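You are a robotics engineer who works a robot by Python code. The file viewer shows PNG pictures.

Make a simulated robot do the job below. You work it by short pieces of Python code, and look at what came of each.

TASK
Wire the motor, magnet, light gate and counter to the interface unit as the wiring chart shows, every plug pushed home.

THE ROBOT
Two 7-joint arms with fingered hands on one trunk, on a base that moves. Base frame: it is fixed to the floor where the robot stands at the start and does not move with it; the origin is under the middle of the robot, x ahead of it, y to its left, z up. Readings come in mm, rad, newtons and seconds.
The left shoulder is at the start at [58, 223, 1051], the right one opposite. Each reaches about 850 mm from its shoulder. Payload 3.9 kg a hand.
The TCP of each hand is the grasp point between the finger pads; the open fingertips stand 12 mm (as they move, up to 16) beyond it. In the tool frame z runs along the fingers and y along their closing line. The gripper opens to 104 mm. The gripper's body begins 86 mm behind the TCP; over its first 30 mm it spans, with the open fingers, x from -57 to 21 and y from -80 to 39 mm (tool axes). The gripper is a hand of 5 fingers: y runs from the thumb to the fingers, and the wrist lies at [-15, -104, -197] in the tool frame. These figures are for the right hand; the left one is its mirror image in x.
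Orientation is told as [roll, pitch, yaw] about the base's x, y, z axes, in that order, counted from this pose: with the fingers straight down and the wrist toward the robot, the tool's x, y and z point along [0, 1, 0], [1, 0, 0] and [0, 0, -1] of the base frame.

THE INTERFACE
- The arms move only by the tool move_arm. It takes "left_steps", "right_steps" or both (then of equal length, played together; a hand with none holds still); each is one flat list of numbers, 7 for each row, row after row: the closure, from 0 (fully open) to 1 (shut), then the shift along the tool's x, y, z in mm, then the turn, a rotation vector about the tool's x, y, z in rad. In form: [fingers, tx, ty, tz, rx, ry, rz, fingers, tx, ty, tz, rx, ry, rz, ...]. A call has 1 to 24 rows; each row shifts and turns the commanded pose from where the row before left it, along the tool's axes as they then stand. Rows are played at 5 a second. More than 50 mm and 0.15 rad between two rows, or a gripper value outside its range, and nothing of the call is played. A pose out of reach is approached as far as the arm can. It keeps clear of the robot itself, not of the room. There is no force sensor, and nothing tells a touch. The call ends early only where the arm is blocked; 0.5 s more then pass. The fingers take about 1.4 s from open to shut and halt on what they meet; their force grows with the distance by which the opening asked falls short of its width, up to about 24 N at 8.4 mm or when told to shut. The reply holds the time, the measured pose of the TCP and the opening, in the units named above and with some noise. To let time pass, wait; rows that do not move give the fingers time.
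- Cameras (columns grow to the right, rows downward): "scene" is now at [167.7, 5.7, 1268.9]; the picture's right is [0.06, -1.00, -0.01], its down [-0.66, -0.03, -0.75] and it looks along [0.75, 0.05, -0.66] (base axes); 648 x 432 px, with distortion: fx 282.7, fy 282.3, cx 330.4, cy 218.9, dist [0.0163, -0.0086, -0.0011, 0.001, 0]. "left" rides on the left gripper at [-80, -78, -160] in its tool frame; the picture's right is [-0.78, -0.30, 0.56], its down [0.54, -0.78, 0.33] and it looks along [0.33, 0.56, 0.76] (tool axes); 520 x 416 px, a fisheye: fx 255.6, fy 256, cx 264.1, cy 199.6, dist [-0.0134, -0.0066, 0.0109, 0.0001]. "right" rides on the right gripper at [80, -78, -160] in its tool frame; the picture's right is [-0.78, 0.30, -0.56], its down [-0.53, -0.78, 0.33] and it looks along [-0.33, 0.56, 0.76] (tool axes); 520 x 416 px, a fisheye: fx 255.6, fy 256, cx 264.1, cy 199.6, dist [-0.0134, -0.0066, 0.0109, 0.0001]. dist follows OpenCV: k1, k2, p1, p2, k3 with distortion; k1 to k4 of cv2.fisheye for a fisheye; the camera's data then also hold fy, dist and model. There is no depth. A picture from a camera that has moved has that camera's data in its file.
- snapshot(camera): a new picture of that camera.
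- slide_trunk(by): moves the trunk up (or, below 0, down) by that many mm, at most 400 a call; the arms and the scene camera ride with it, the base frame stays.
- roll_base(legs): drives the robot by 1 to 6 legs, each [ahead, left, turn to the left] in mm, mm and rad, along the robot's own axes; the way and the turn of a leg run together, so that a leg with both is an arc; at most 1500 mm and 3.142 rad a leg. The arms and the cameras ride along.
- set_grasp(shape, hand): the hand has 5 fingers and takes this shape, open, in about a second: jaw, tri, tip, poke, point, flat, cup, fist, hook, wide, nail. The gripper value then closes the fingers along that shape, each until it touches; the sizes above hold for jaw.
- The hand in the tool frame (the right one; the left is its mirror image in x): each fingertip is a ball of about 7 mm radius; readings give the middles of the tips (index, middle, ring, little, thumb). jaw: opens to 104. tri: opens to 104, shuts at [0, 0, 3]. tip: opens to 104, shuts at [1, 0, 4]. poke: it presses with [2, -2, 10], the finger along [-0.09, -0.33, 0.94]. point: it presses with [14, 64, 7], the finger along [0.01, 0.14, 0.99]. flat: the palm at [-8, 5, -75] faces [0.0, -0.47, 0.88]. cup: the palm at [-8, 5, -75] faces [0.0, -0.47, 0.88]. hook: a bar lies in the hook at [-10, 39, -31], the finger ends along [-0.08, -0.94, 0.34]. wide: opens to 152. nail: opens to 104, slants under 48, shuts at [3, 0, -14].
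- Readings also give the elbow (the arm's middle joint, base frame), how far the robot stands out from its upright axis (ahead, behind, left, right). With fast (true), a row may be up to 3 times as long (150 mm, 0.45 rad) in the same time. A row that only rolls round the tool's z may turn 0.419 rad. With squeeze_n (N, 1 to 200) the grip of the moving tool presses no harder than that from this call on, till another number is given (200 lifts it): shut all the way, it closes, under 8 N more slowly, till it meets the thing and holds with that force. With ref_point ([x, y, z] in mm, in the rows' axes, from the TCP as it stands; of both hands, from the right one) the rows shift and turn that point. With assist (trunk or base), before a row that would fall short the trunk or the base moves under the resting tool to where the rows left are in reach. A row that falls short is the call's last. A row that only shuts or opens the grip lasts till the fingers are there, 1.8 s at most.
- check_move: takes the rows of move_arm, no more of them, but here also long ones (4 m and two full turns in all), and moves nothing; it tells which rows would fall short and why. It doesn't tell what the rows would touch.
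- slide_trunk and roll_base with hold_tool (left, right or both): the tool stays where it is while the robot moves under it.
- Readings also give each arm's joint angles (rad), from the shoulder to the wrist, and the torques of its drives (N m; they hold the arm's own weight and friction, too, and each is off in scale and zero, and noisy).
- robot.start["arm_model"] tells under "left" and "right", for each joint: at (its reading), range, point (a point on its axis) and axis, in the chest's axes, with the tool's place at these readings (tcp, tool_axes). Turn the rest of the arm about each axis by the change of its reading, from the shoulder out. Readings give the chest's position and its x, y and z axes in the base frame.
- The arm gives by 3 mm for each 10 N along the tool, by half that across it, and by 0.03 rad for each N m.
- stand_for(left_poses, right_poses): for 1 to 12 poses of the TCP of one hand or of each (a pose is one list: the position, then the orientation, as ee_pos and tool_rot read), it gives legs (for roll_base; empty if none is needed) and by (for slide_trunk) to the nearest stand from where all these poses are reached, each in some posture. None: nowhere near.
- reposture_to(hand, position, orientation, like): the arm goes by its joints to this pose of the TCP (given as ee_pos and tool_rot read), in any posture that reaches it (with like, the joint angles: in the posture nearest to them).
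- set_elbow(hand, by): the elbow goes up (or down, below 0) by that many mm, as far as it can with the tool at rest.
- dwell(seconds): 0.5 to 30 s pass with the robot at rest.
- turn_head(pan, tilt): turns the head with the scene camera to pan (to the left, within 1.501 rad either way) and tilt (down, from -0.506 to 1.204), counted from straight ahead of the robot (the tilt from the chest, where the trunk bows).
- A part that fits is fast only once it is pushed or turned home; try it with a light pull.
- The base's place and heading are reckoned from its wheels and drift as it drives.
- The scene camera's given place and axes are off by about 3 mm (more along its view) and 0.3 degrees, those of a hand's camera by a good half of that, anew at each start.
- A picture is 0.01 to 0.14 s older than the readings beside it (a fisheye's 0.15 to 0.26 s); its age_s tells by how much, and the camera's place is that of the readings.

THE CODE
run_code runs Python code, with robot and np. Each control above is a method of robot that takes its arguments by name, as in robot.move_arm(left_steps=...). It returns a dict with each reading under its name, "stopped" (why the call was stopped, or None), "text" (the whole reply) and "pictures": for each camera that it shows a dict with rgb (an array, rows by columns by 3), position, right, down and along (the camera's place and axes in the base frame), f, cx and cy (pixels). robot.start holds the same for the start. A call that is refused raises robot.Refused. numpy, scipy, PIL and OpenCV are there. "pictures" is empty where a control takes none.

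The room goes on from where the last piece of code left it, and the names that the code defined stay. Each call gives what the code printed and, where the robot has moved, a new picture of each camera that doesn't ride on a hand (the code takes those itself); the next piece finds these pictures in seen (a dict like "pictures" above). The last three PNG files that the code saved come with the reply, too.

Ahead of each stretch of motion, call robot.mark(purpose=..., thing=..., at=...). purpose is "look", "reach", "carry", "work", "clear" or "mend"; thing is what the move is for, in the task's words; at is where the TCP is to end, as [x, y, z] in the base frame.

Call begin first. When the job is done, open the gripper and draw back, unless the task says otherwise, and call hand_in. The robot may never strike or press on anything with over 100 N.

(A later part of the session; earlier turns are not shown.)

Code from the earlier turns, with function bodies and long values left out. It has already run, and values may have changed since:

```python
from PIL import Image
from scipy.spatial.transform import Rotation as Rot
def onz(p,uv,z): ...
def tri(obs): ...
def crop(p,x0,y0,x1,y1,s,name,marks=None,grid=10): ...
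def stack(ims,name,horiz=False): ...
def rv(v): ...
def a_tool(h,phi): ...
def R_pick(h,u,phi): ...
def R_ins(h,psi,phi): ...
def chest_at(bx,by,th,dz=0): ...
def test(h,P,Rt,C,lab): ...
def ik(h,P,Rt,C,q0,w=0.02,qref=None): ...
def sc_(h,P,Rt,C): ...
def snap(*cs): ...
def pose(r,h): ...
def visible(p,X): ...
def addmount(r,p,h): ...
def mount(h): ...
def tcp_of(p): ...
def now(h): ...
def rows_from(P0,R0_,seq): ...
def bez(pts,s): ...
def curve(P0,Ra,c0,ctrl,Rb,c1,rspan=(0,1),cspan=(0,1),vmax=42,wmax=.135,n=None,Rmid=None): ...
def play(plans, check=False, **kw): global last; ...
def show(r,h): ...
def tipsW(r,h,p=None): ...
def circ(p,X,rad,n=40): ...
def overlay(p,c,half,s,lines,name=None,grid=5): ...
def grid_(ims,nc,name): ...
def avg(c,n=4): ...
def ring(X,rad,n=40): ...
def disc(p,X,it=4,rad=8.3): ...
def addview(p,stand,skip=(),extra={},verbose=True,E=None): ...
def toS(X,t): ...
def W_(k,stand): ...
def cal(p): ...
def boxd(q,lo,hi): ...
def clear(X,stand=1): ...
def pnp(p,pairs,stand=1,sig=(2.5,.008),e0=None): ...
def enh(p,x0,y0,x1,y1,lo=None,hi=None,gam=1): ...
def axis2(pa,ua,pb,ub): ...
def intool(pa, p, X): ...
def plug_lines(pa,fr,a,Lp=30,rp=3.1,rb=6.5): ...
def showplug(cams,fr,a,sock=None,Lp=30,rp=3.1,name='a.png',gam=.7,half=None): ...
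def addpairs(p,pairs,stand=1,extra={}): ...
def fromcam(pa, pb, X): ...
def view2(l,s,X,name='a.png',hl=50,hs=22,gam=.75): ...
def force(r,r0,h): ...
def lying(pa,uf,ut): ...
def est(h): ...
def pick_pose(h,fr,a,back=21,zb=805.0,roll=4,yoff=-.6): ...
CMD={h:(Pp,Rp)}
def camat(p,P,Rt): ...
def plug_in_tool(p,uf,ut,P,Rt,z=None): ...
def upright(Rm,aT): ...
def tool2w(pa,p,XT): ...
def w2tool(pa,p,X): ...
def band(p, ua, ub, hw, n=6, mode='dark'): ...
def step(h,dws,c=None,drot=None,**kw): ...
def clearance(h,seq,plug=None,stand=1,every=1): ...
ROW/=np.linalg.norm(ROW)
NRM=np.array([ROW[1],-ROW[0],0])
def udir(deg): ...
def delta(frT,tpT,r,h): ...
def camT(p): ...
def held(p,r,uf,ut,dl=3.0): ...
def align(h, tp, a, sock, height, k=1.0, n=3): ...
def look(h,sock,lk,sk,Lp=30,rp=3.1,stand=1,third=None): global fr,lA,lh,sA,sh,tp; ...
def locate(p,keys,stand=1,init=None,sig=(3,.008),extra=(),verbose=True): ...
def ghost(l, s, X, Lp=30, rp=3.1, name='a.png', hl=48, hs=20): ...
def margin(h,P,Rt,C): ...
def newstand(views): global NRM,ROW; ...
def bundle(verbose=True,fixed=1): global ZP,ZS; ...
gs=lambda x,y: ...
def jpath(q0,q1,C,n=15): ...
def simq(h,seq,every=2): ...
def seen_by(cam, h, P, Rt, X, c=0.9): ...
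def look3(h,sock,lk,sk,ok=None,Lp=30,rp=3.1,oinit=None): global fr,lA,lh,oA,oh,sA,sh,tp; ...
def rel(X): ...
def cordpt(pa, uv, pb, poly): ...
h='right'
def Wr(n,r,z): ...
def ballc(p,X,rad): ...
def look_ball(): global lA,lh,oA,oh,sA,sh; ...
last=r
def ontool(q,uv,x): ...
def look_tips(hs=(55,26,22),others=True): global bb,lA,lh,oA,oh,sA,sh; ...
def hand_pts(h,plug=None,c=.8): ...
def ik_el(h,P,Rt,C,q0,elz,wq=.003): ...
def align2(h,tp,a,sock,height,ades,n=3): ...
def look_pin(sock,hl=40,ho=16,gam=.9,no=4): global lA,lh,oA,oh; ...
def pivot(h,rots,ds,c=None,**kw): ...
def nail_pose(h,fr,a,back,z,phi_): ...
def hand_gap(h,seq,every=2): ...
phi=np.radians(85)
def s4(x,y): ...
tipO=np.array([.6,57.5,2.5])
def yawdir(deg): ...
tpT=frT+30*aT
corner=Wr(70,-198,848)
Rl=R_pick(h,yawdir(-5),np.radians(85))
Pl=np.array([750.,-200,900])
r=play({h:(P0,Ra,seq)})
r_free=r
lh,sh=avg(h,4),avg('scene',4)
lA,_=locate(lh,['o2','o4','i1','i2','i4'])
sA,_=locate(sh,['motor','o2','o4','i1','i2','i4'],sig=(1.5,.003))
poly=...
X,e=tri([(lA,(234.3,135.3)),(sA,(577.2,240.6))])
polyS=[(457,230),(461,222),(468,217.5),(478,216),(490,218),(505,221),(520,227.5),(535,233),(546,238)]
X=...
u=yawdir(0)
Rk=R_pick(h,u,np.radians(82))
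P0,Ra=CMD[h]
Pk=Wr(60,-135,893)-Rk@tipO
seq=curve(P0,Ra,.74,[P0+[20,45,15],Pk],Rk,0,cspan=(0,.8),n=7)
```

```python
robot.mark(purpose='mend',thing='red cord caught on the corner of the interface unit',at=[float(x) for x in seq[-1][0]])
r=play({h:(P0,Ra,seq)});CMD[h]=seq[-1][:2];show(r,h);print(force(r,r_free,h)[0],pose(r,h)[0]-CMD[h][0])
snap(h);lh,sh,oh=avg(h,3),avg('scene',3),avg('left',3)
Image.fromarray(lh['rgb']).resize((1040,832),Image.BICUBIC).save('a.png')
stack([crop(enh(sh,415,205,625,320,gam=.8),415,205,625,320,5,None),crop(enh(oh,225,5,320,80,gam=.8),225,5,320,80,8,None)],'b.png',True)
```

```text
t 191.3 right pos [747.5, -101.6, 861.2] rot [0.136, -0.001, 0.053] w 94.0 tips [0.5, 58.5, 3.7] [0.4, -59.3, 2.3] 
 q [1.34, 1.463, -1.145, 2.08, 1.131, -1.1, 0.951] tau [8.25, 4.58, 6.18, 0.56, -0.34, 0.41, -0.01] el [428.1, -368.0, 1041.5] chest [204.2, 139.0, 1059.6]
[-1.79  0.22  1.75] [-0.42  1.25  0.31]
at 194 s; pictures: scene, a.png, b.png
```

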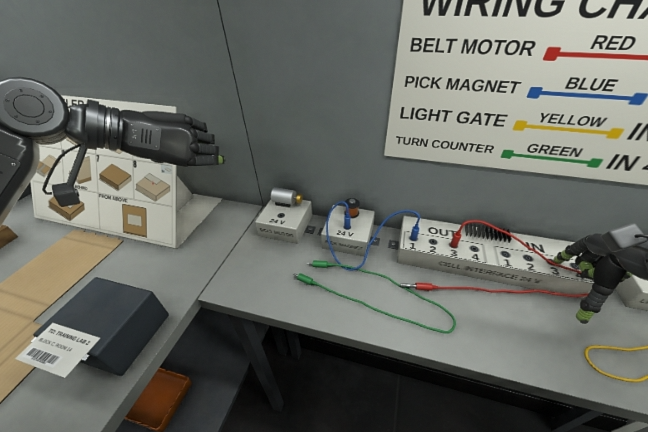

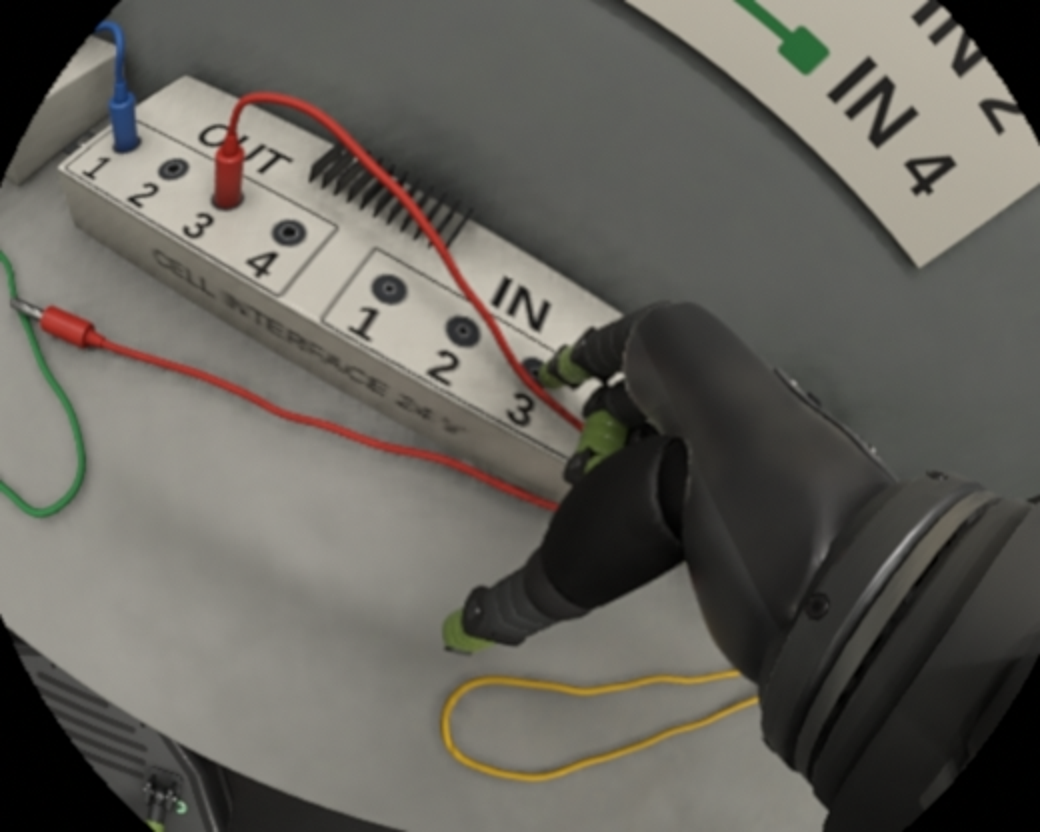

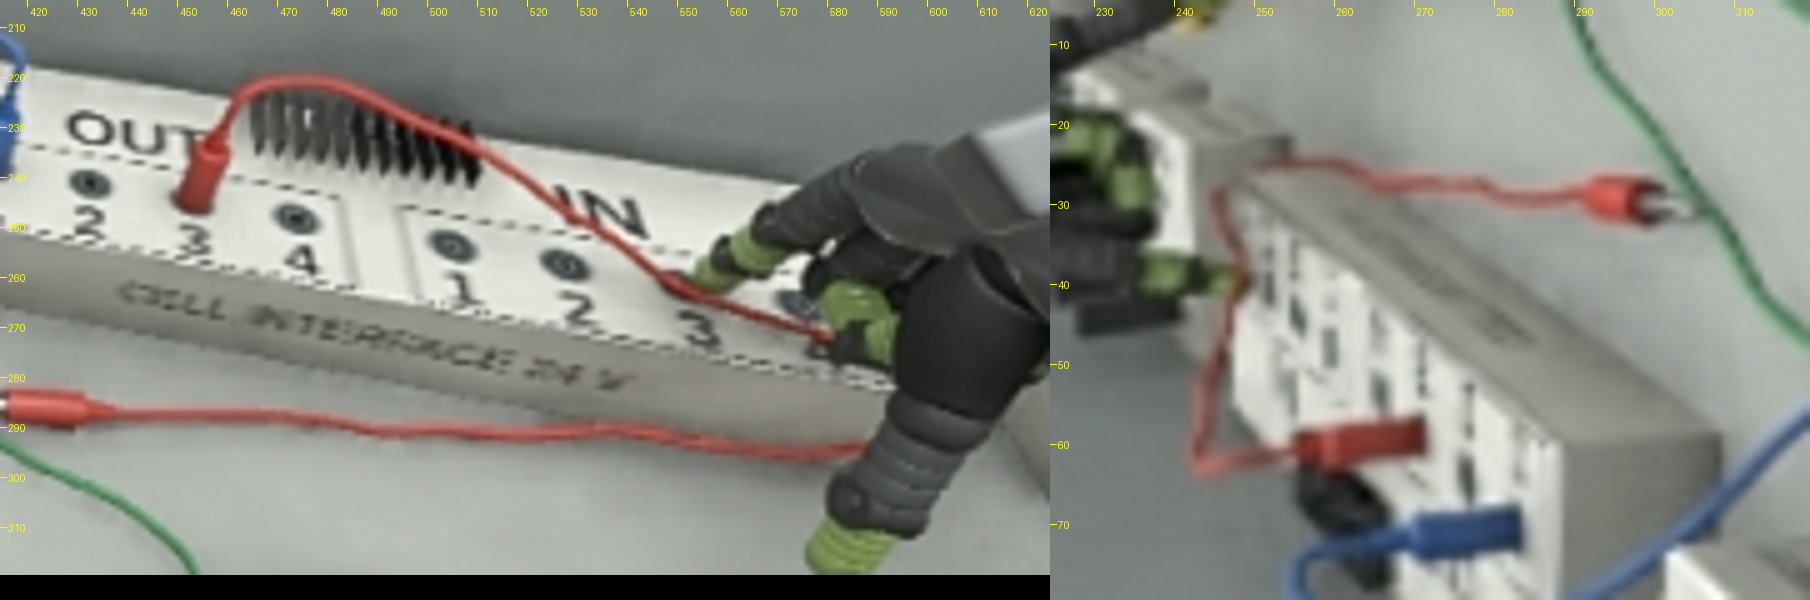

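```python
Rk2=rv(np.radians(4)*ROW)@Rk
if Rk2[2,1]>0: Rk2=rv(np.radians(-4)*ROW)@Rk
P0,Ra=CMD[h];seq=[]
for w,Rn in [(Wr(-14,-141,858.5),Ra),(Wr(-31,-143,858.5),Ra),(Wr(-48,-144,856),Ra),(Wr(-64,-143,846),Rk2),(Wr(-80,-140,834),Rk2),(Wr(-94,-135,824),Rk2),(Wr(-104,-130,818),Rk2),(Wr(-108,-128,816),Rk2)]:
    seq.append((w-Rn@tipO,Rn,0))
for i,(P,Rt,c) in enumerate(seq):
    print(i,'idx',rel(P+Rt@tipO).round(0),'pip',rel(P+Rt@np.array([3,55,-38.])).round(0),'pipL',rel(P+Rt@np.array([-45,28,-45.])).round(0),'th',rel(P+Rt@np.array([0,-59,2.])).round(0))
print(play({h:(P0,Ra,seq)},check=True))
robot.mark(purpose='mend',thing='red cord caught on the corner of the interface unit',at=[float(x) for x in seq[-1][0]])
r=play({h:(P0,Ra,seq)});CMD[h]=seq[-1][:2];show(r,h);print(force(r,r_free,h)[0],pose(r,h)[0]-CMD[h][0])
snap(h);lh,sh=avg(h,2),avg('scene',2)
Image.fromarray(lh['rgb']).resize((1040,832),Image.BICUBIC).save('a.png')
crop(enh(sh,380,205,648,360,gam=.8),380,205,648,360,5,'b.png')
```

```text
0 idx [ -14. -141.  858.] pip [ -17. -144.  899.] pipL [ -44. -193.  899.] th [-131. -142.  859.]
1 idx [ -31. -143.  858.] pip [ -33. -146.  899.] pipL [ -60. -195.  899.] th [-147. -144.  859.]
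2 idx [ -48. -144.  856.] pip [ -50. -147.  896.] pipL [ -77. -196.  897.] th [-164. -145.  856.]
3 idx [ -64. -143.  846.] pip [ -64. -146.  887.] pipL [ -91. -195.  889.] th [-180. -144.  855.]
4 idx [ -80. -140.  834.] pip [ -80. -143.  875.] pipL [-107. -192.  877.] th [-196. -141.  843.]
5 idx [ -94. -135.  824.] pip [ -94. -138.  865.] pipL [-121. -187.  867.] th [-210. -136.  833.]
6 idx [-104. -130.  818.] pip [-104. -133.  859.] pipL [-131. -182.  861.] th [-220. -131.  827.]
7 idx [-108. -128.  816.] pip [-108. -131.  857.] pipL [-135. -180.  859.] th [-224. -129.  825.]
every row is in reach
right fingertips at the last pose, as now bent (base frame): [[700.0, -92.0, 817.0], [643.0, -112.0, 868.0], [641.0, -129.0, 874.0], [641.0, -141.0, 880.0], [584.0, -100.0, 825.0]]
t 198.3 right pos [643.0, -96.8, 822.3] rot [0.135, 0.072, 0.051] w 93.7 tips [1.0, 58.2, 0.9] [0.4, -59.3, 2.3] 
 q [1.248, 1.67, -1.208, 2.403, 1.051, -1.045, 1.154] tau [3.95, 5.61, 5.59, -0.33, -0.31, 0.34, 0.03] el [374.2, -384.8, 1060.5] chest [206.5, 139.5, 1053.7]
[ 0.38  0.83 -3.7 ] [-0.71 -0.1  -0.1 ]
at 200 s; pictures: scene, a.png, b.png
```

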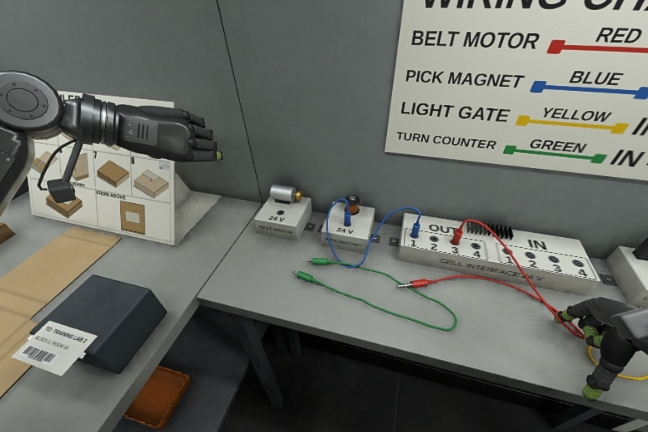

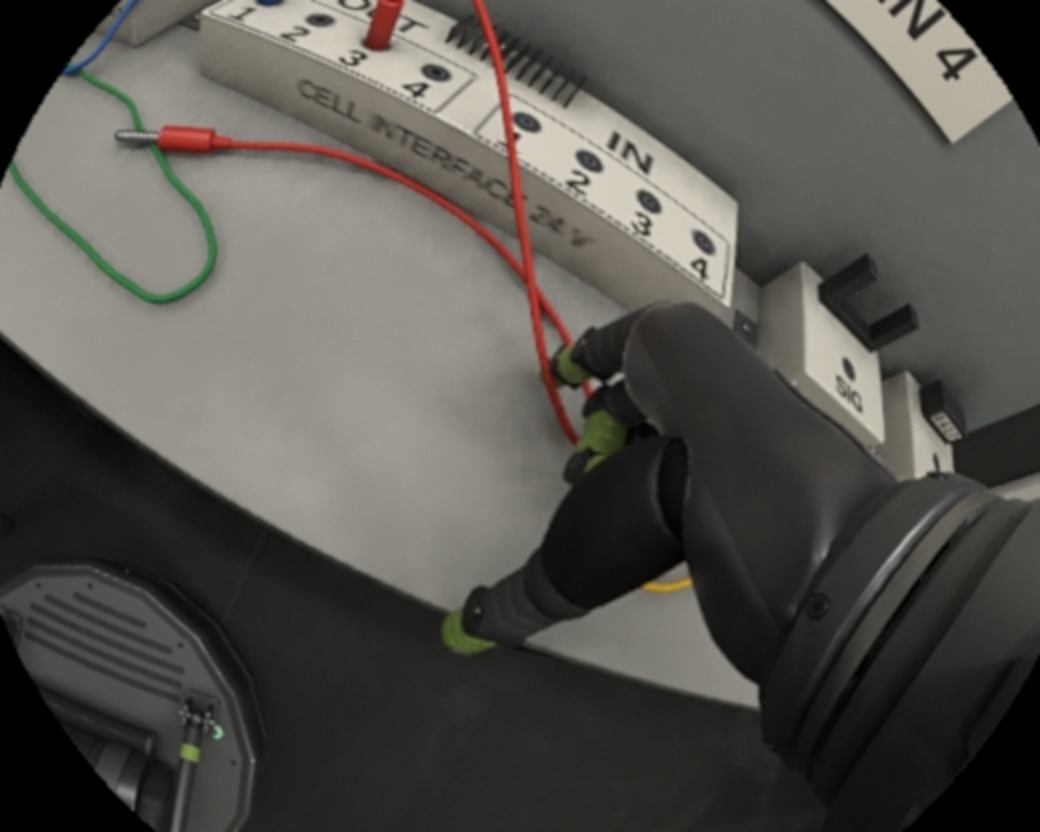

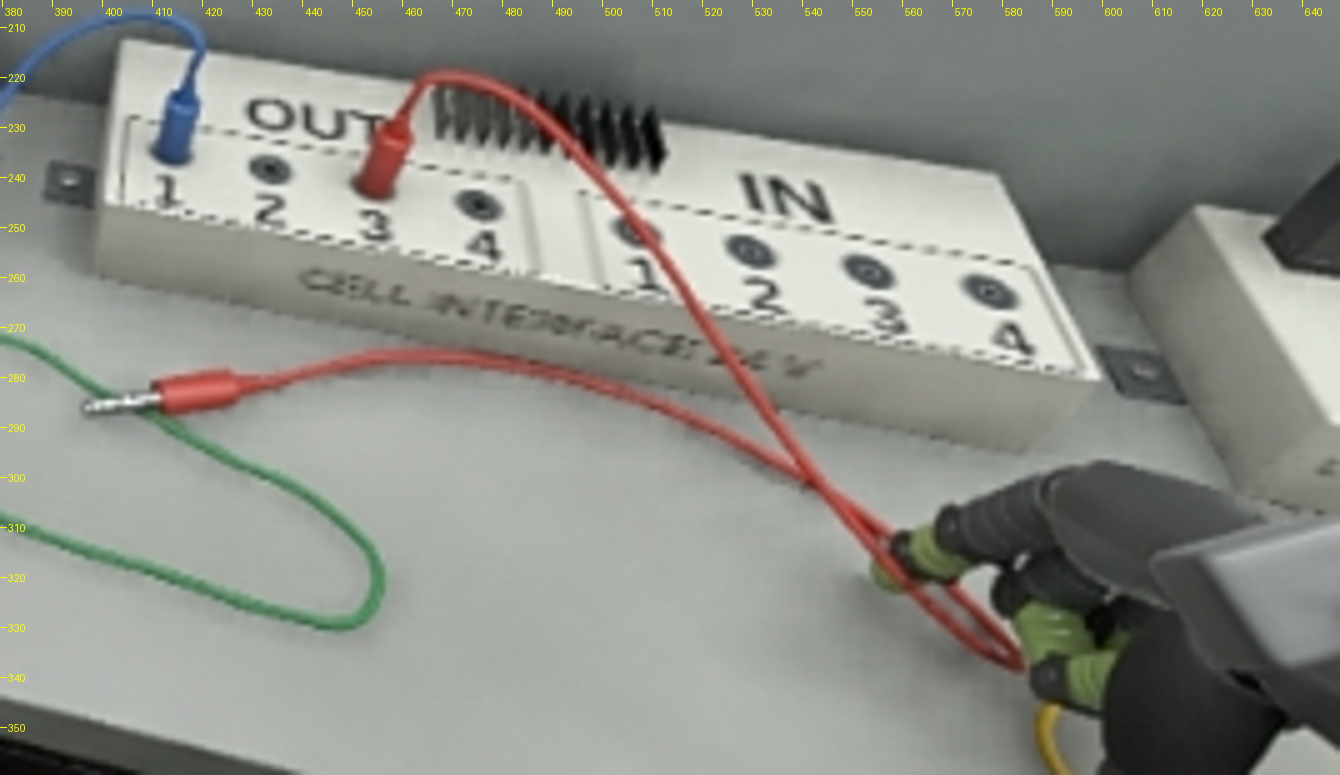

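```python
u=yawdir(12);Rk=rv(np.radians(-3)*u)@R_pick(h,u,phi)
if Rk[2,1]>0: Rk=rv(np.radians(3)*u)@R_pick(h,u,phi)
P0,Ra=CMD[h];Pk=Wr(-90,72,835)-Rk@tipO
seq=curve(P0,Ra,0,[P0+[22,0,90],P0+[-15,70,110],Pk+[-5,-20,60],Pk],Rk,0,rspan=(.1,.9),vmax=36)
for i,(P,Rt,c) in enumerate(seq): print(i,'idx',rel(P+Rt@tipO).round(0))
simq(h,seq,5);print(play({h:(P0,Ra,seq)},check=True))
robot.mark(purpose='mend',thing='green cord lying under the red plug',at=[float(x) for x in Pk])
r=play({h:(P0,Ra,seq)});CMD[h]=seq[-1][:2];show(r,h);r_free=r
snap(h);lh,sh=avg(h,2),avg('scene',2)
Image.fromarray(lh['rgb']).resize((1040,832),Image.BICUBIC).save('a.png')
crop(enh(sh,380,205,648,360,gam=.8),380,205,648,360,5,'b.png')
```

```text
0 idx [-105. -127.  830.]
1 idx [-101. -119.  860.]
2 idx [-101.  -98.  885.]
3 idx [-102.  -67.  898.]
4 idx [-102.  -34.  901.]
5 idx [-101.   -1.  894.]
6 idx [-98.  30. 882.]
7 idx [-94.  56. 862.]
8 idx [-91.  68. 844.]
9 idx [-90.  72. 835.]
0 [ 1.28  1.66 -1.17  2.39  1.11 -1.08  1.12] 0.0 [ 378. -385. 1059.]
5 [ 1.49  1.18 -1.06  2.39  1.18 -1.54  1.24] 0.0 [ 508. -318. 1022.]
9 [ 1.4   0.94 -1.21  2.32  0.92 -1.53  1.31] 0.0 [ 556. -261.  984.]
every row is in reach
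right fingertips at the last pose, as now bent (base frame): [[707.0, 108.0, 835.0], [653.0, 79.0, 887.0], [655.0, 62.0, 893.0], [657.0, 51.0, 899.0], [594.0, 77.0, 841.0]]
t 204.1 right pos [652.2, 92.4, 840.2] rot [0.086, 0.053, 0.262] w 93.7 tips [1.0, 58.2, 0.9] [0.4, -59.3, 2.3] 
 q [1.408, 0.946, -1.243, 2.328, 0.913, -1.517, 1.335] tau [12.13, 0.88, 6.2, 0.26, -0.59, 0.07, 0.07] el [553.4, -259.9, 989.0] chest [204.7, 139.7, 1057.5]
at 205 s; pictures: scene, a.png, b.png
```

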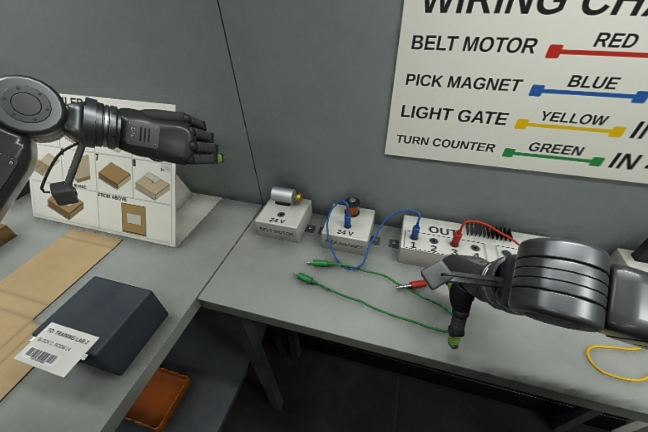

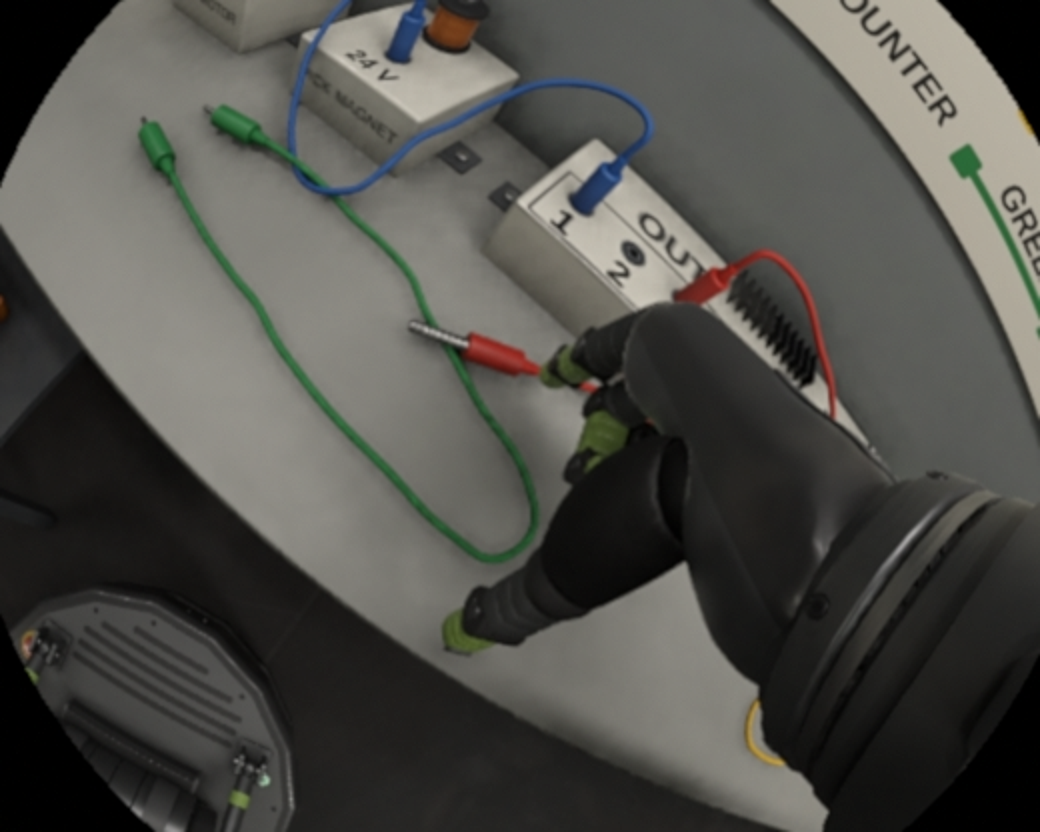

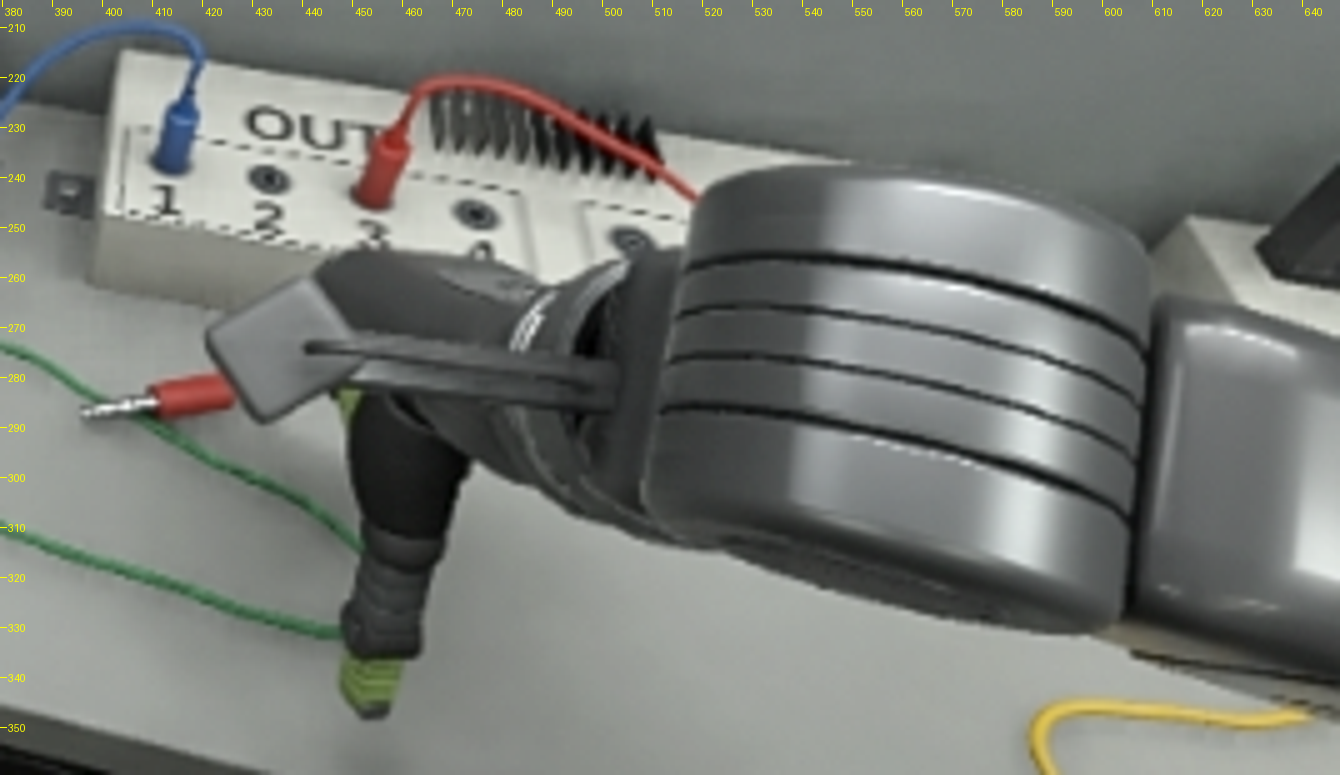

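```python
lA,_=locate(lh,['o2'])
f2=onz(lA,(233.0,173.0),807.5);t2=onz(lA,(204,162),808);r2=onz(lA,(261,181.7),806.6);print(rel(f2),rel(t2),rel(r2))
for x,y in [(410,275),(435,325),(470,385),(505,445),(532,495),(525,540),(495,559),(440,522),(380,465),(320,400),(265,320)]:
    print(rel(onz(lA,(x/2-.25,y/2-.25),802.6)).round(0),end=' ')
oh=avg('left',4)
crop(enh(oh,215,0,320,80,gam=.8),215,0,320,80,11,'a.png')
```

```text
right d [-0.48 -1.68 -0.34  3.21 -0.76 -0.86] {'o2': [-0.0, -0.0]}
[-91.79 110.2  807.5 ] [-104.49  137.51  808.  ] [-76.55  83.41 806.6 ]
[-79. 156. 803.] [-91. 129. 803.] [-104.   97.  803.] [-116.   66.  803.] [-127.   42.  803.] [-147.   33.  803.] [-163.   40.  803.] [-166.   70.  803.] [-163.  105.  803.] [-159.  143.  803.] [-149.  187.  803.]
at 208 s; pictures: a.png
```

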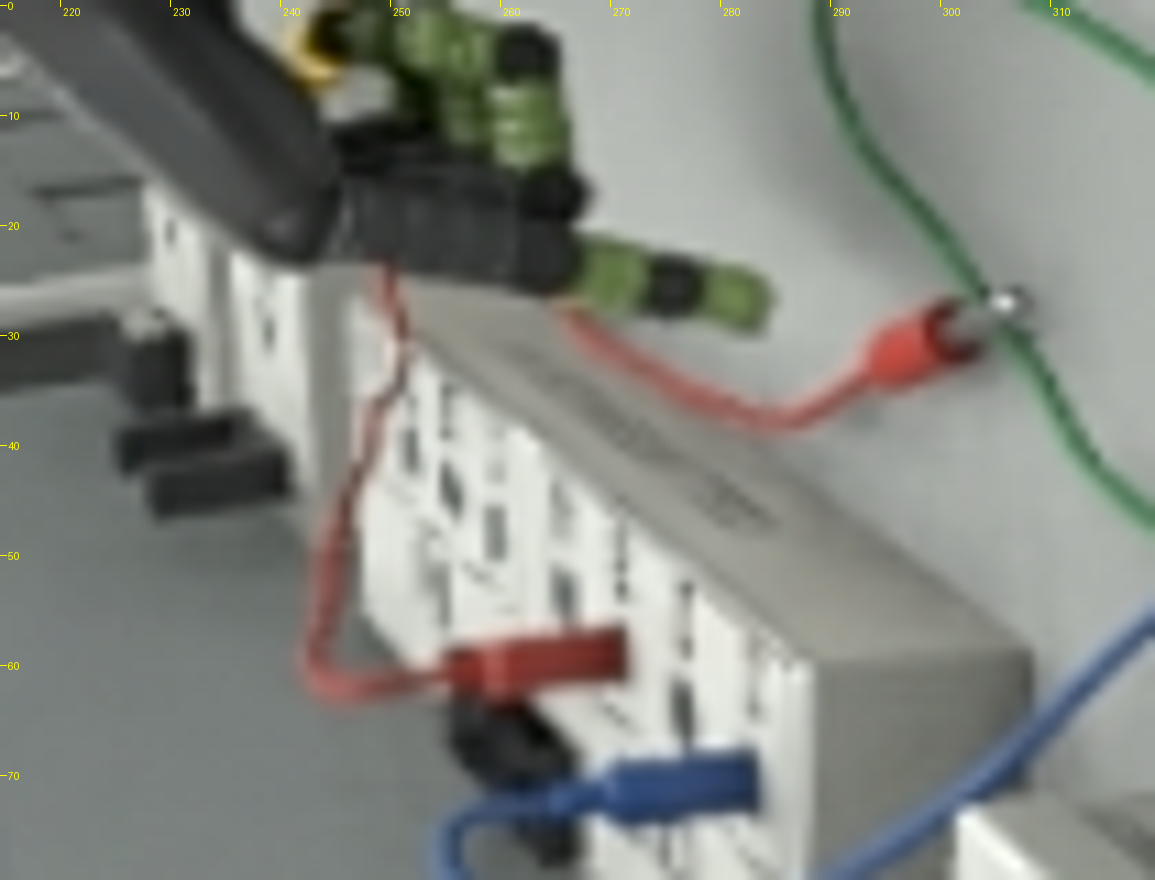

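```python
P0,Ra=CMD[h];Rk=Ra
A_=[Wr(-93,76,822),Wr(-96,79,812),Wr(-98,80,808),Wr(-110,80,807.8),Wr(-127,79,807.8),Wr(-144,78,807.8),Wr(-156,78,807.8),Wr(-157,78,809)]
B_=[Wr(-148,78,822),Wr(-118,79,830),Wr(-82,80,830),Wr(-60,81,822),Wr(-57,81,812),Wr(-60,81,809),Wr(-70,79,809),Wr(-81,77,809),Wr(-88,76,809)]
seq=[(w-Rk@tipO,Rk,0) for w in A_+B_];nk=len(seq)
Ph,Rp=nail_pose(h,Wr(-105,108,806.6),yawdir(18),21,832,phi)
P1=seq[-1][0]
seq+=curve(P1,Rk,0,[P1+[4,0,22],Ph+[-15,-5,5],Ph],Rp,.74,rspan=(.1,.9),cspan=(.12,.9),n=7)
simq(h,seq,3);print(play({h:(P0,Ra,seq)},check=True))
```

```text
0 [ 1.38  0.93 -1.26  2.31  0.87 -1.5   1.34] 0.0 [ 555. -259.  985.]
3 [ 1.35  0.92 -1.29  2.36  0.81 -1.51  1.39] 0.0 [ 554. -257.  976.]
6 [ 1.31  0.92 -1.29  2.5   0.78 -1.61  1.49] 1.5 [ 552. -256.  968.]
9 [ 1.34  0.91 -1.2   2.4   0.87 -1.59  1.38] 0.0 [ 556. -255.  976.]
12 [ 1.33  0.89 -1.22  2.18  0.85 -1.46  1.24] 0.0 [ 558. -248.  971.]
15 [ 1.31  0.92 -1.22  2.27  0.83 -1.48  1.29] 0.0 [ 552. -256.  969.]
18 [ 1.33  0.91 -1.21  2.27  0.85 -1.48  1.27] 0.0 [ 555. -255.  973.]
21 [ 1.33  0.87 -1.22  2.17  0.83 -1.39  1.17] 0.0 [ 561. -244.  969.]
23 [ 1.33  0.86 -1.23  2.13  0.82 -1.37  1.14] 0.0 [ 563. -241.  968.]
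right hand would fall short: row 8 (row 8: joint 4 at its end (1 is at the shoulder); short by 3.0 mm and 0.0 rad; another posture of the arm reaches the last pose; with assist the robot looks for a place from which the rows are in reach)
right fingertips at the last pose, as now bent (base frame): [[752.0, 144.0, 815.0], [699.0, 109.0, 863.0], [702.0, 92.0, 870.0], [705.0, 81.0, 876.0], [643.0, 101.0, 815.0]]
at 210 s; pictures: scene
```

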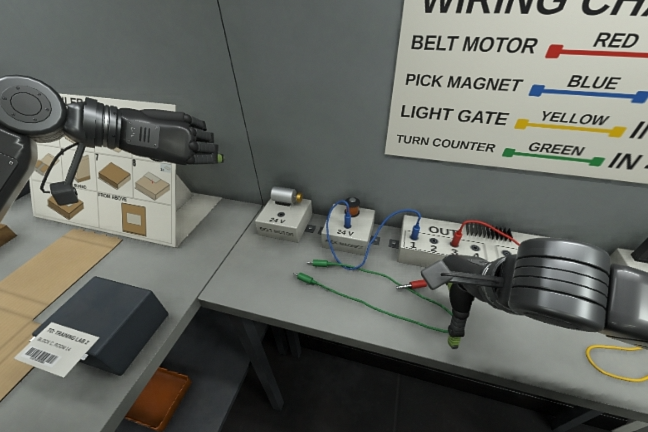

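```python
ax_=np.cross(Rk[:,1],[0,0,-1.]);ax_/=np.linalg.norm(ax_)
def leanR(w):
    n=rel(w)[0];return rv(ax_*np.radians(np.clip((-95-n)/60,0,1)*10))@Rk
seq=[(w-leanR(w)@tipO,leanR(w),0) for w in A_+B_];nk=len(seq);print(leanR(A_[-1])[:,1])
P1=seq[-1][0]
seq+=curve(P1,Rk,0,[P1+[4,0,22],Ph+[-15,-5,5],Ph],Rp,.74,rspan=(.1,.9),cspan=(.12,.9),n=7)
t_=play({h:(P0,Ra,seq)},check=True);print(t_)
if t_.startswith('every'):
    robot.mark(purpose='mend',thing='green cord and dropped red plug',at=[float(x) for x in seq[nk-1][0]])
    r=play({h:(P0,Ra,seq[:nk])});show(r,h)
    robot.mark(purpose='reach',thing='second red plug',at=[float(x) for x in Ph])
    r=play({h:(seq[nk-1][0],seq[nk-1][1],seq[nk:])});CMD[h]=seq[-1][:2];show(r,h);r_free=r
    look_tips((80,36,24))
    Image.fromarray(lh['rgb']).resize((1040,832),Image.BICUBIC).save('c.png')
```

```text
[ 0.94  0.26 -0.22]
every row is in reach
right fingertips at the last pose, as now bent (base frame): [[751.0, 144.0, 815.0], [699.0, 109.0, 863.0], [702.0, 92.0, 870.0], [705.0, 81.0, 876.0], [643.0, 101.0, 815.0]]
t 216.0 right pos [652.8, 96.4, 813.3] rot [0.086, 0.053, 0.261] w 93.7 tips [1.0, 58.2, 0.9] [0.4, -59.3, 2.3] 
 q [1.37, 0.939, -1.299, 2.306, 0.836, -1.47, 1.351] tau [11.26, 1.79, 5.8, 0.63, -0.58, -0.05, 0.01] el [552.2, -260.8, 982.5] chest [204.7, 139.7, 1057.6]
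t 218.0 right pos [698.3, 123.3, 816.5] rot [0.084, 0.0, 0.368] w 29.3 tips [2.7, 21.5, -14.0] [2.3, -22.8, -15.2] 
 q [1.384, 0.871, -1.288, 2.149, 0.831, -1.353, 1.176] tau [12.6, 1.85, 6.26, 1.5, -0.74, 0.2, 0.04] el [563.8, -240.9, 978.3] chest [204.8, 139.8, 1057.6]
at 218 s; pictures: scene, a.png, b.png, c.png
```

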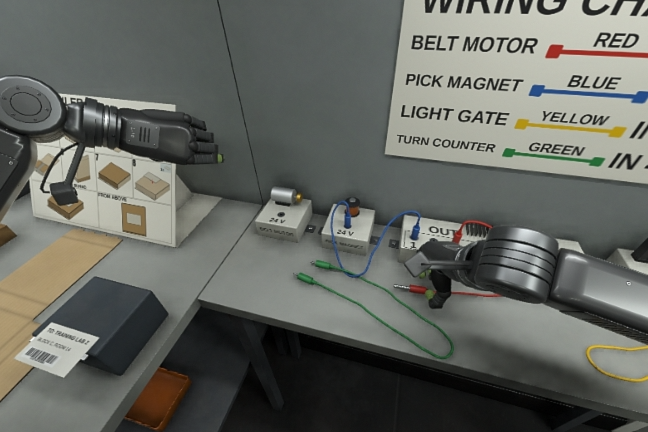

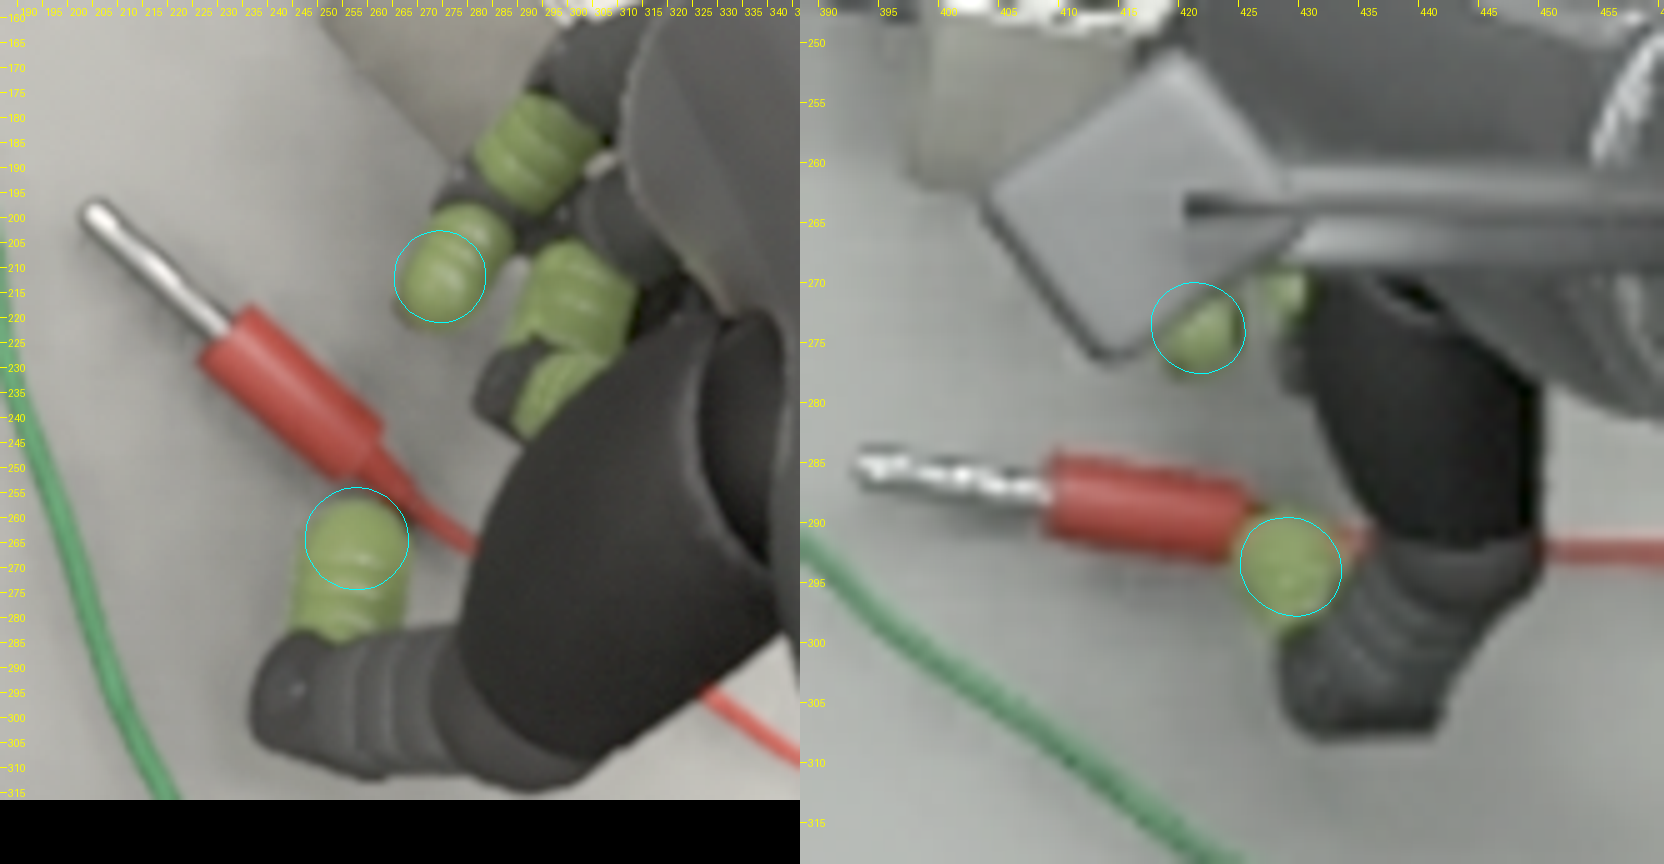

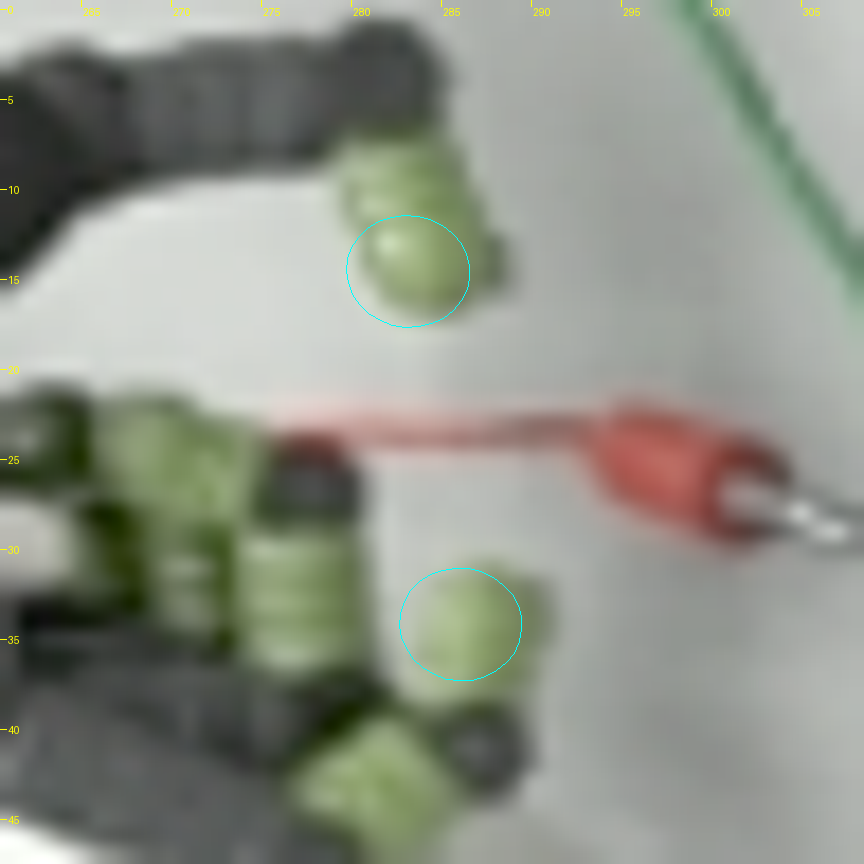

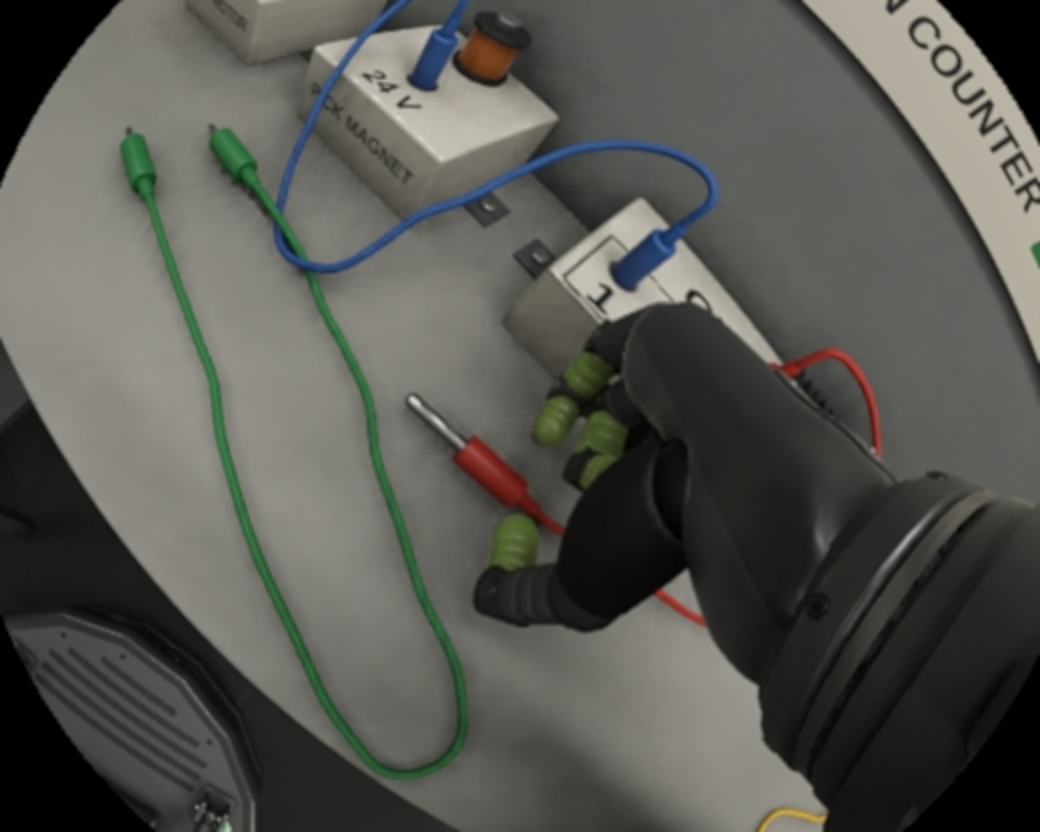

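```python
lA=cal(lh);sA,_=locate(sh,['motor'],sig=(1.5,.003))
f2,a2,L=lying(lA,(230.0,223.3),(202.7,197.3));print(rel(f2),a2,L)
f2s,a2s,L=lying(sA,(409.0,287.7),(392.8,285.2));print(rel(f2s),a2s,L)
Pc=tool2w(lA,lh,np.zeros(3));print('tcp by camera',Pc,'cmd',CMD[h][0],'read',pose(last,h)[0])
am=(a2+a2s)/np.linalg.norm(a2+a2s)
Pg,Rp=nail_pose(h,f2,am,21,807.0,phi)
Pg=Pg+(CMD[h][0]-Pc)*[1,1,0]+Rp[:,1]*.7
print('pip',rel(Pg+Rp@np.array([4,49,-40.])),'ipT',rel(Pg+Rp@np.array([2.7,-42,-15.])))
for x,y in [(375,440),(400,530),(425,605),(455,670)]: print(rel(onz(lA,(x/2-.25,y/2-.25),802.6)).round(0),end=' ')
P0,Ra=CMD[h]
seq=[(Pg+[0,0,17],Ra@rv(.55*Rot.from_matrix(Ra.T@Rp).as_rotvec()),.74),(Pg+[0,0,9],Rp,.74),(Pg+[0,0,3],Rp,.74),(Pg,Rp,.74),(Pg,Rp,1),(Pg,Rp,1),(Pg,Rp,1)]
print(np.linalg.norm(Rot.from_matrix(Ra.T@Rp).as_rotvec()))
```

```text
scene d [-0.06  0.04 -0.01 -0.11 -0.16 -0.02] {'motor': [-0.0, 0.0]}
[-99.12 112.15 806.56] [-0.11  0.99  0.  ] 29.652685817346132
[-97.37 113.49 806.56] [-0.13  0.99  0.  ] 30.269267876111872
tcp by camera [698.22 122.95 817.31] cmd [698.84 122.57 817.13] read [698.3 123.3 816.5]
pip [-47.3   92.97 832.33] ipT [-138.19   88.36  807.31]
[-122.  137.  803.] [-140.  107.  803.] [-154.   82.  803.] [-166.   57.  803.] 0.2537747807302805
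at 218 s; pictures: none, as the robot has not moved
```

```python
am=rv([0,0,np.radians(3)])@am
Pg,Rp=nail_pose(h,f2,am,21,807.0,phi);Pg=Pg+(CMD[h][0]-Pc)*[1,1,0]-Rp[:,1]*.9
seq=[(Pg+[0,0,17],Ra@rv(.55*Rot.from_matrix(Ra.T@Rp).as_rotvec()),.74),(Pg+[0,0,9],Rp,.74),(Pg+[0,0,3],Rp,.74),(Pg,Rp,.74),(Pg,Rp,1),(Pg,Rp,1),(Pg,Rp,1)]
robot.mark(purpose='reach',thing='second red plug',at=[float(x) for x in Pg])
r=play({h:(P0,Ra,seq)},squeeze_n=6);CMD[h]=seq[-1][:2];show(r,h);print(force(r,r_free,h)[0],pose(r,h)[0]-CMD[h][0])
if r[h+'_grip_width']<11.5 and r[h+'_grip_width']>6:
    robot.mark(purpose='carry',thing='second red plug to the belt motor',at=[793,456,905])
    r=step(h,[[0,0,6],[0,0,8],[-1,0,8],[-2,0,10]],c=1,squeeze_n=6)
look_tips((70,36,24))
```

```text
t 220.3 right pos [699.1, 125.4, 793.5] rot [0.084, 0.003, 0.17] w 10.3 tips [4.0, 11.5, -14.1] [2.0, -15.2, -15.2] 
 q [1.34, 0.803, -1.332, 2.133, 0.696, -1.468, 1.4] tau [11.76, 1.65, 4.9, 1.52, -0.68, -0.04, 0.12] el [573.3, -225.2, 966.8] chest [205.0, 140.4, 1057.9]
[ 0.32 -0.38 -2.06] [-0.79  0.15  1.37]
moved [-3.9  0.3 31.9] asked [-3.  0. 32.] lag [-1.69  0.45  1.27] F [ 0.65 -0.22 -0.98]
t 221.6 right pos [695.2, 125.7, 825.4] rot [0.084, 0.005, 0.17] w 9.1 tips [4.0, 11.5, -14.1] [3.2, -13.4, -15.1] 
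 q [1.393, 0.803, -1.283, 2.166, 0.771, -1.534, 1.389] tau [13.31, 1.12, 6.16, 0.66, -0.71, 0.07, 0.04] el [576.8, -221.3, 978.7] chest [205.3, 140.4, 1057.9]
at 222 s; pictures: scene, a.png
```

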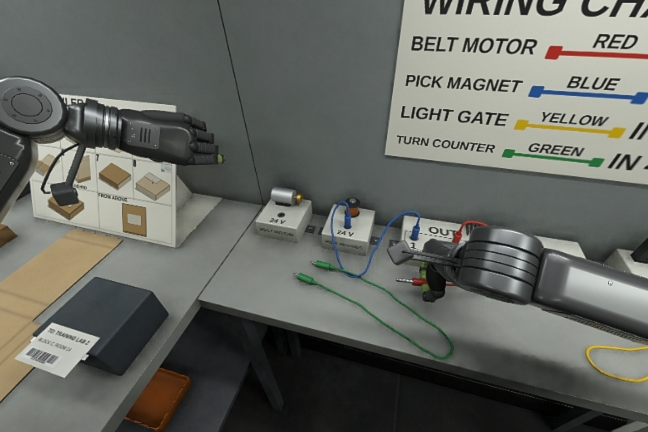

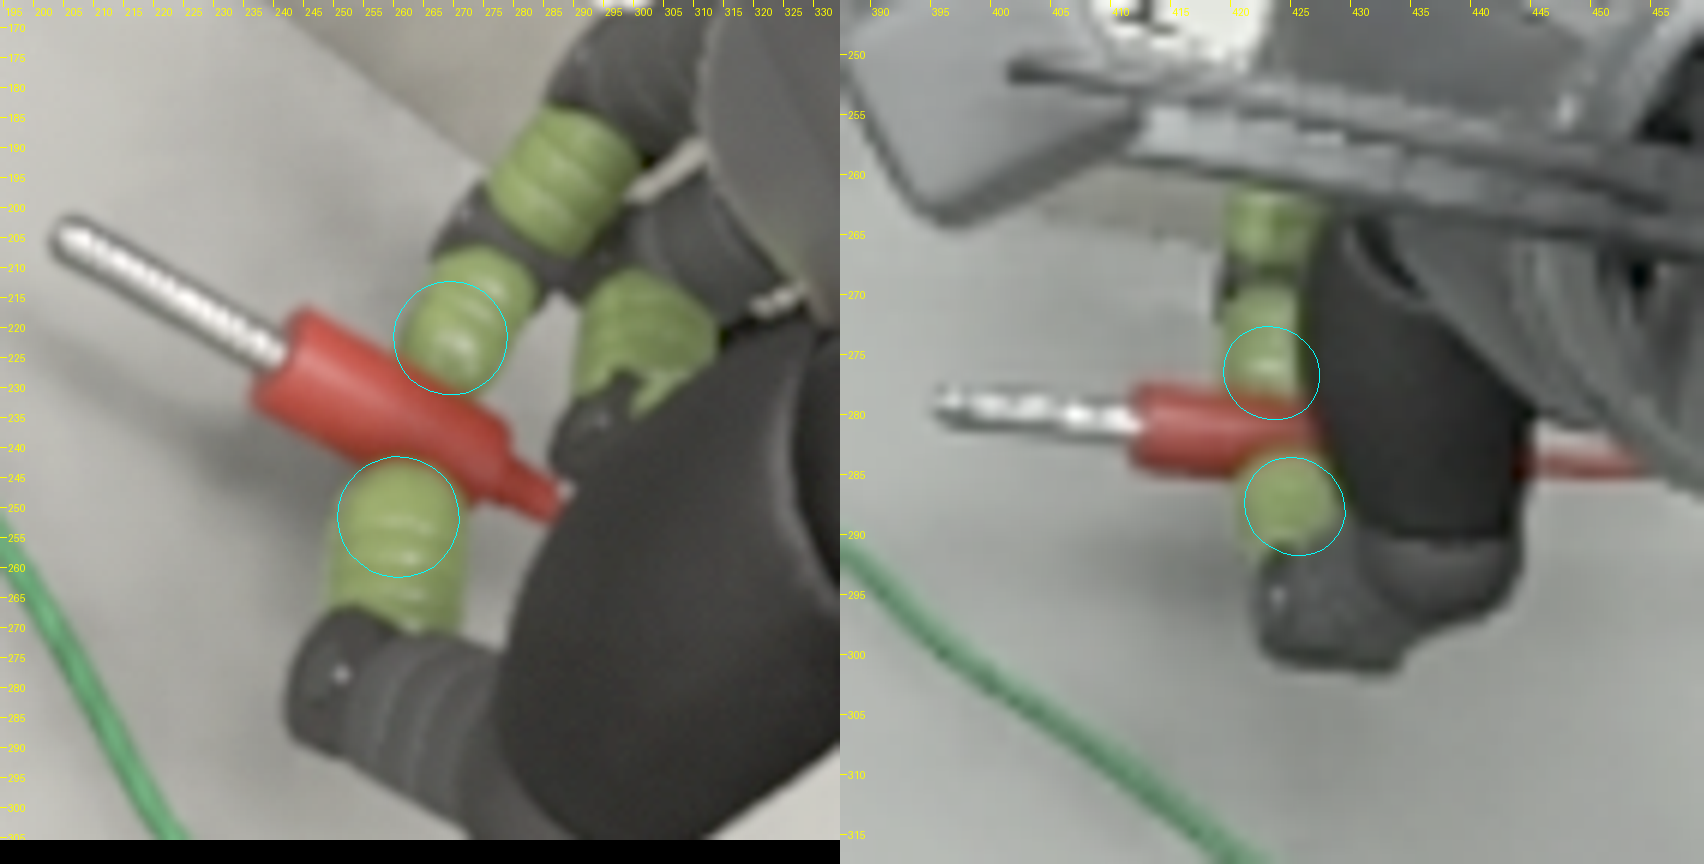

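```python
o0=oh
P0,Ra=CMD[h]
R1=rv(-np.radians(20)*np.array([1.,0,0]))@Ra
print(R1@np.array([.99,0,.1]))
P1=np.array([695,240,945.])
seq=curve(P0,Ra,1,[P0+[-5,5,70],P1+[0,-70,0],P1],R1,1,vmax=24)
clearance(h,seq,tpT,every=3);print(play({h:(P0,Ra,seq)},check=True))
r=play({h:(P0,Ra,seq)});CMD[h]=seq[-1][:2];show(r,h)
snap(h);lh=avg(h,2);oh=avg('left',3)
stack([crop(enh(lh,190,160,330,300,gam=.7),190,160,330,300,6,None),crop(enh(oh,170,0,340,120,gam=.7),170,0,340,120,7,None)],'a.png',True)
```

```text
[-0.17  0.92 -0.35]
0 [696. 126. 834.] 1.0 [(20.3, 'pipM', 'iface'), (22.0, 'pipI', 'iface'), (24.7, 'pipR', 'iface')]
3 [694. 147. 896.] 1.0 [(52.8, 'pipI', 'plugo1'), (53.8, 'pipM', 'plugo1'), (61.8, 'dipI', 'plugo1')]
6 [695. 197. 937.] 1.0 [(86.5, 'pipM', 'plugo1'), (90.0, 'dipI', 'plugo1'), (90.1, 'pipR', 'plugo1')]
9 [695. 240. 945.] 1.0 [(87.8, 'pipI', 'plugmagnet'), (88.1, 'dipI', 'plugmagnet'), (94.1, 'pipM', 'plugmagnet')]
every row is in reach
right fingertips at the last pose, as now bent (base frame): [[704.0, 249.0, 957.0], [693.0, 246.0, 1003.0], [693.0, 232.0, 1014.0], [695.0, 222.0, 1022.0], [680.0, 244.0, 959.0]]
t 224.9 right pos [694.0, 239.8, 944.6] rot [-0.257, 0.059, 0.155] w 9.1 tips [4.0, 11.5, -14.1] [3.2, -13.4, -15.1] 
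 q [2.004, 0.239, -1.583, 1.684, 1.222, -1.78, 1.382] tau [15.77, 1.02, 6.1, -1.03, -0.7, -0.3, 0.05] el [615.4, -41.7, 1136.3] chest [207.0, 141.1, 1056.9]
at 225 s; pictures: scene
```

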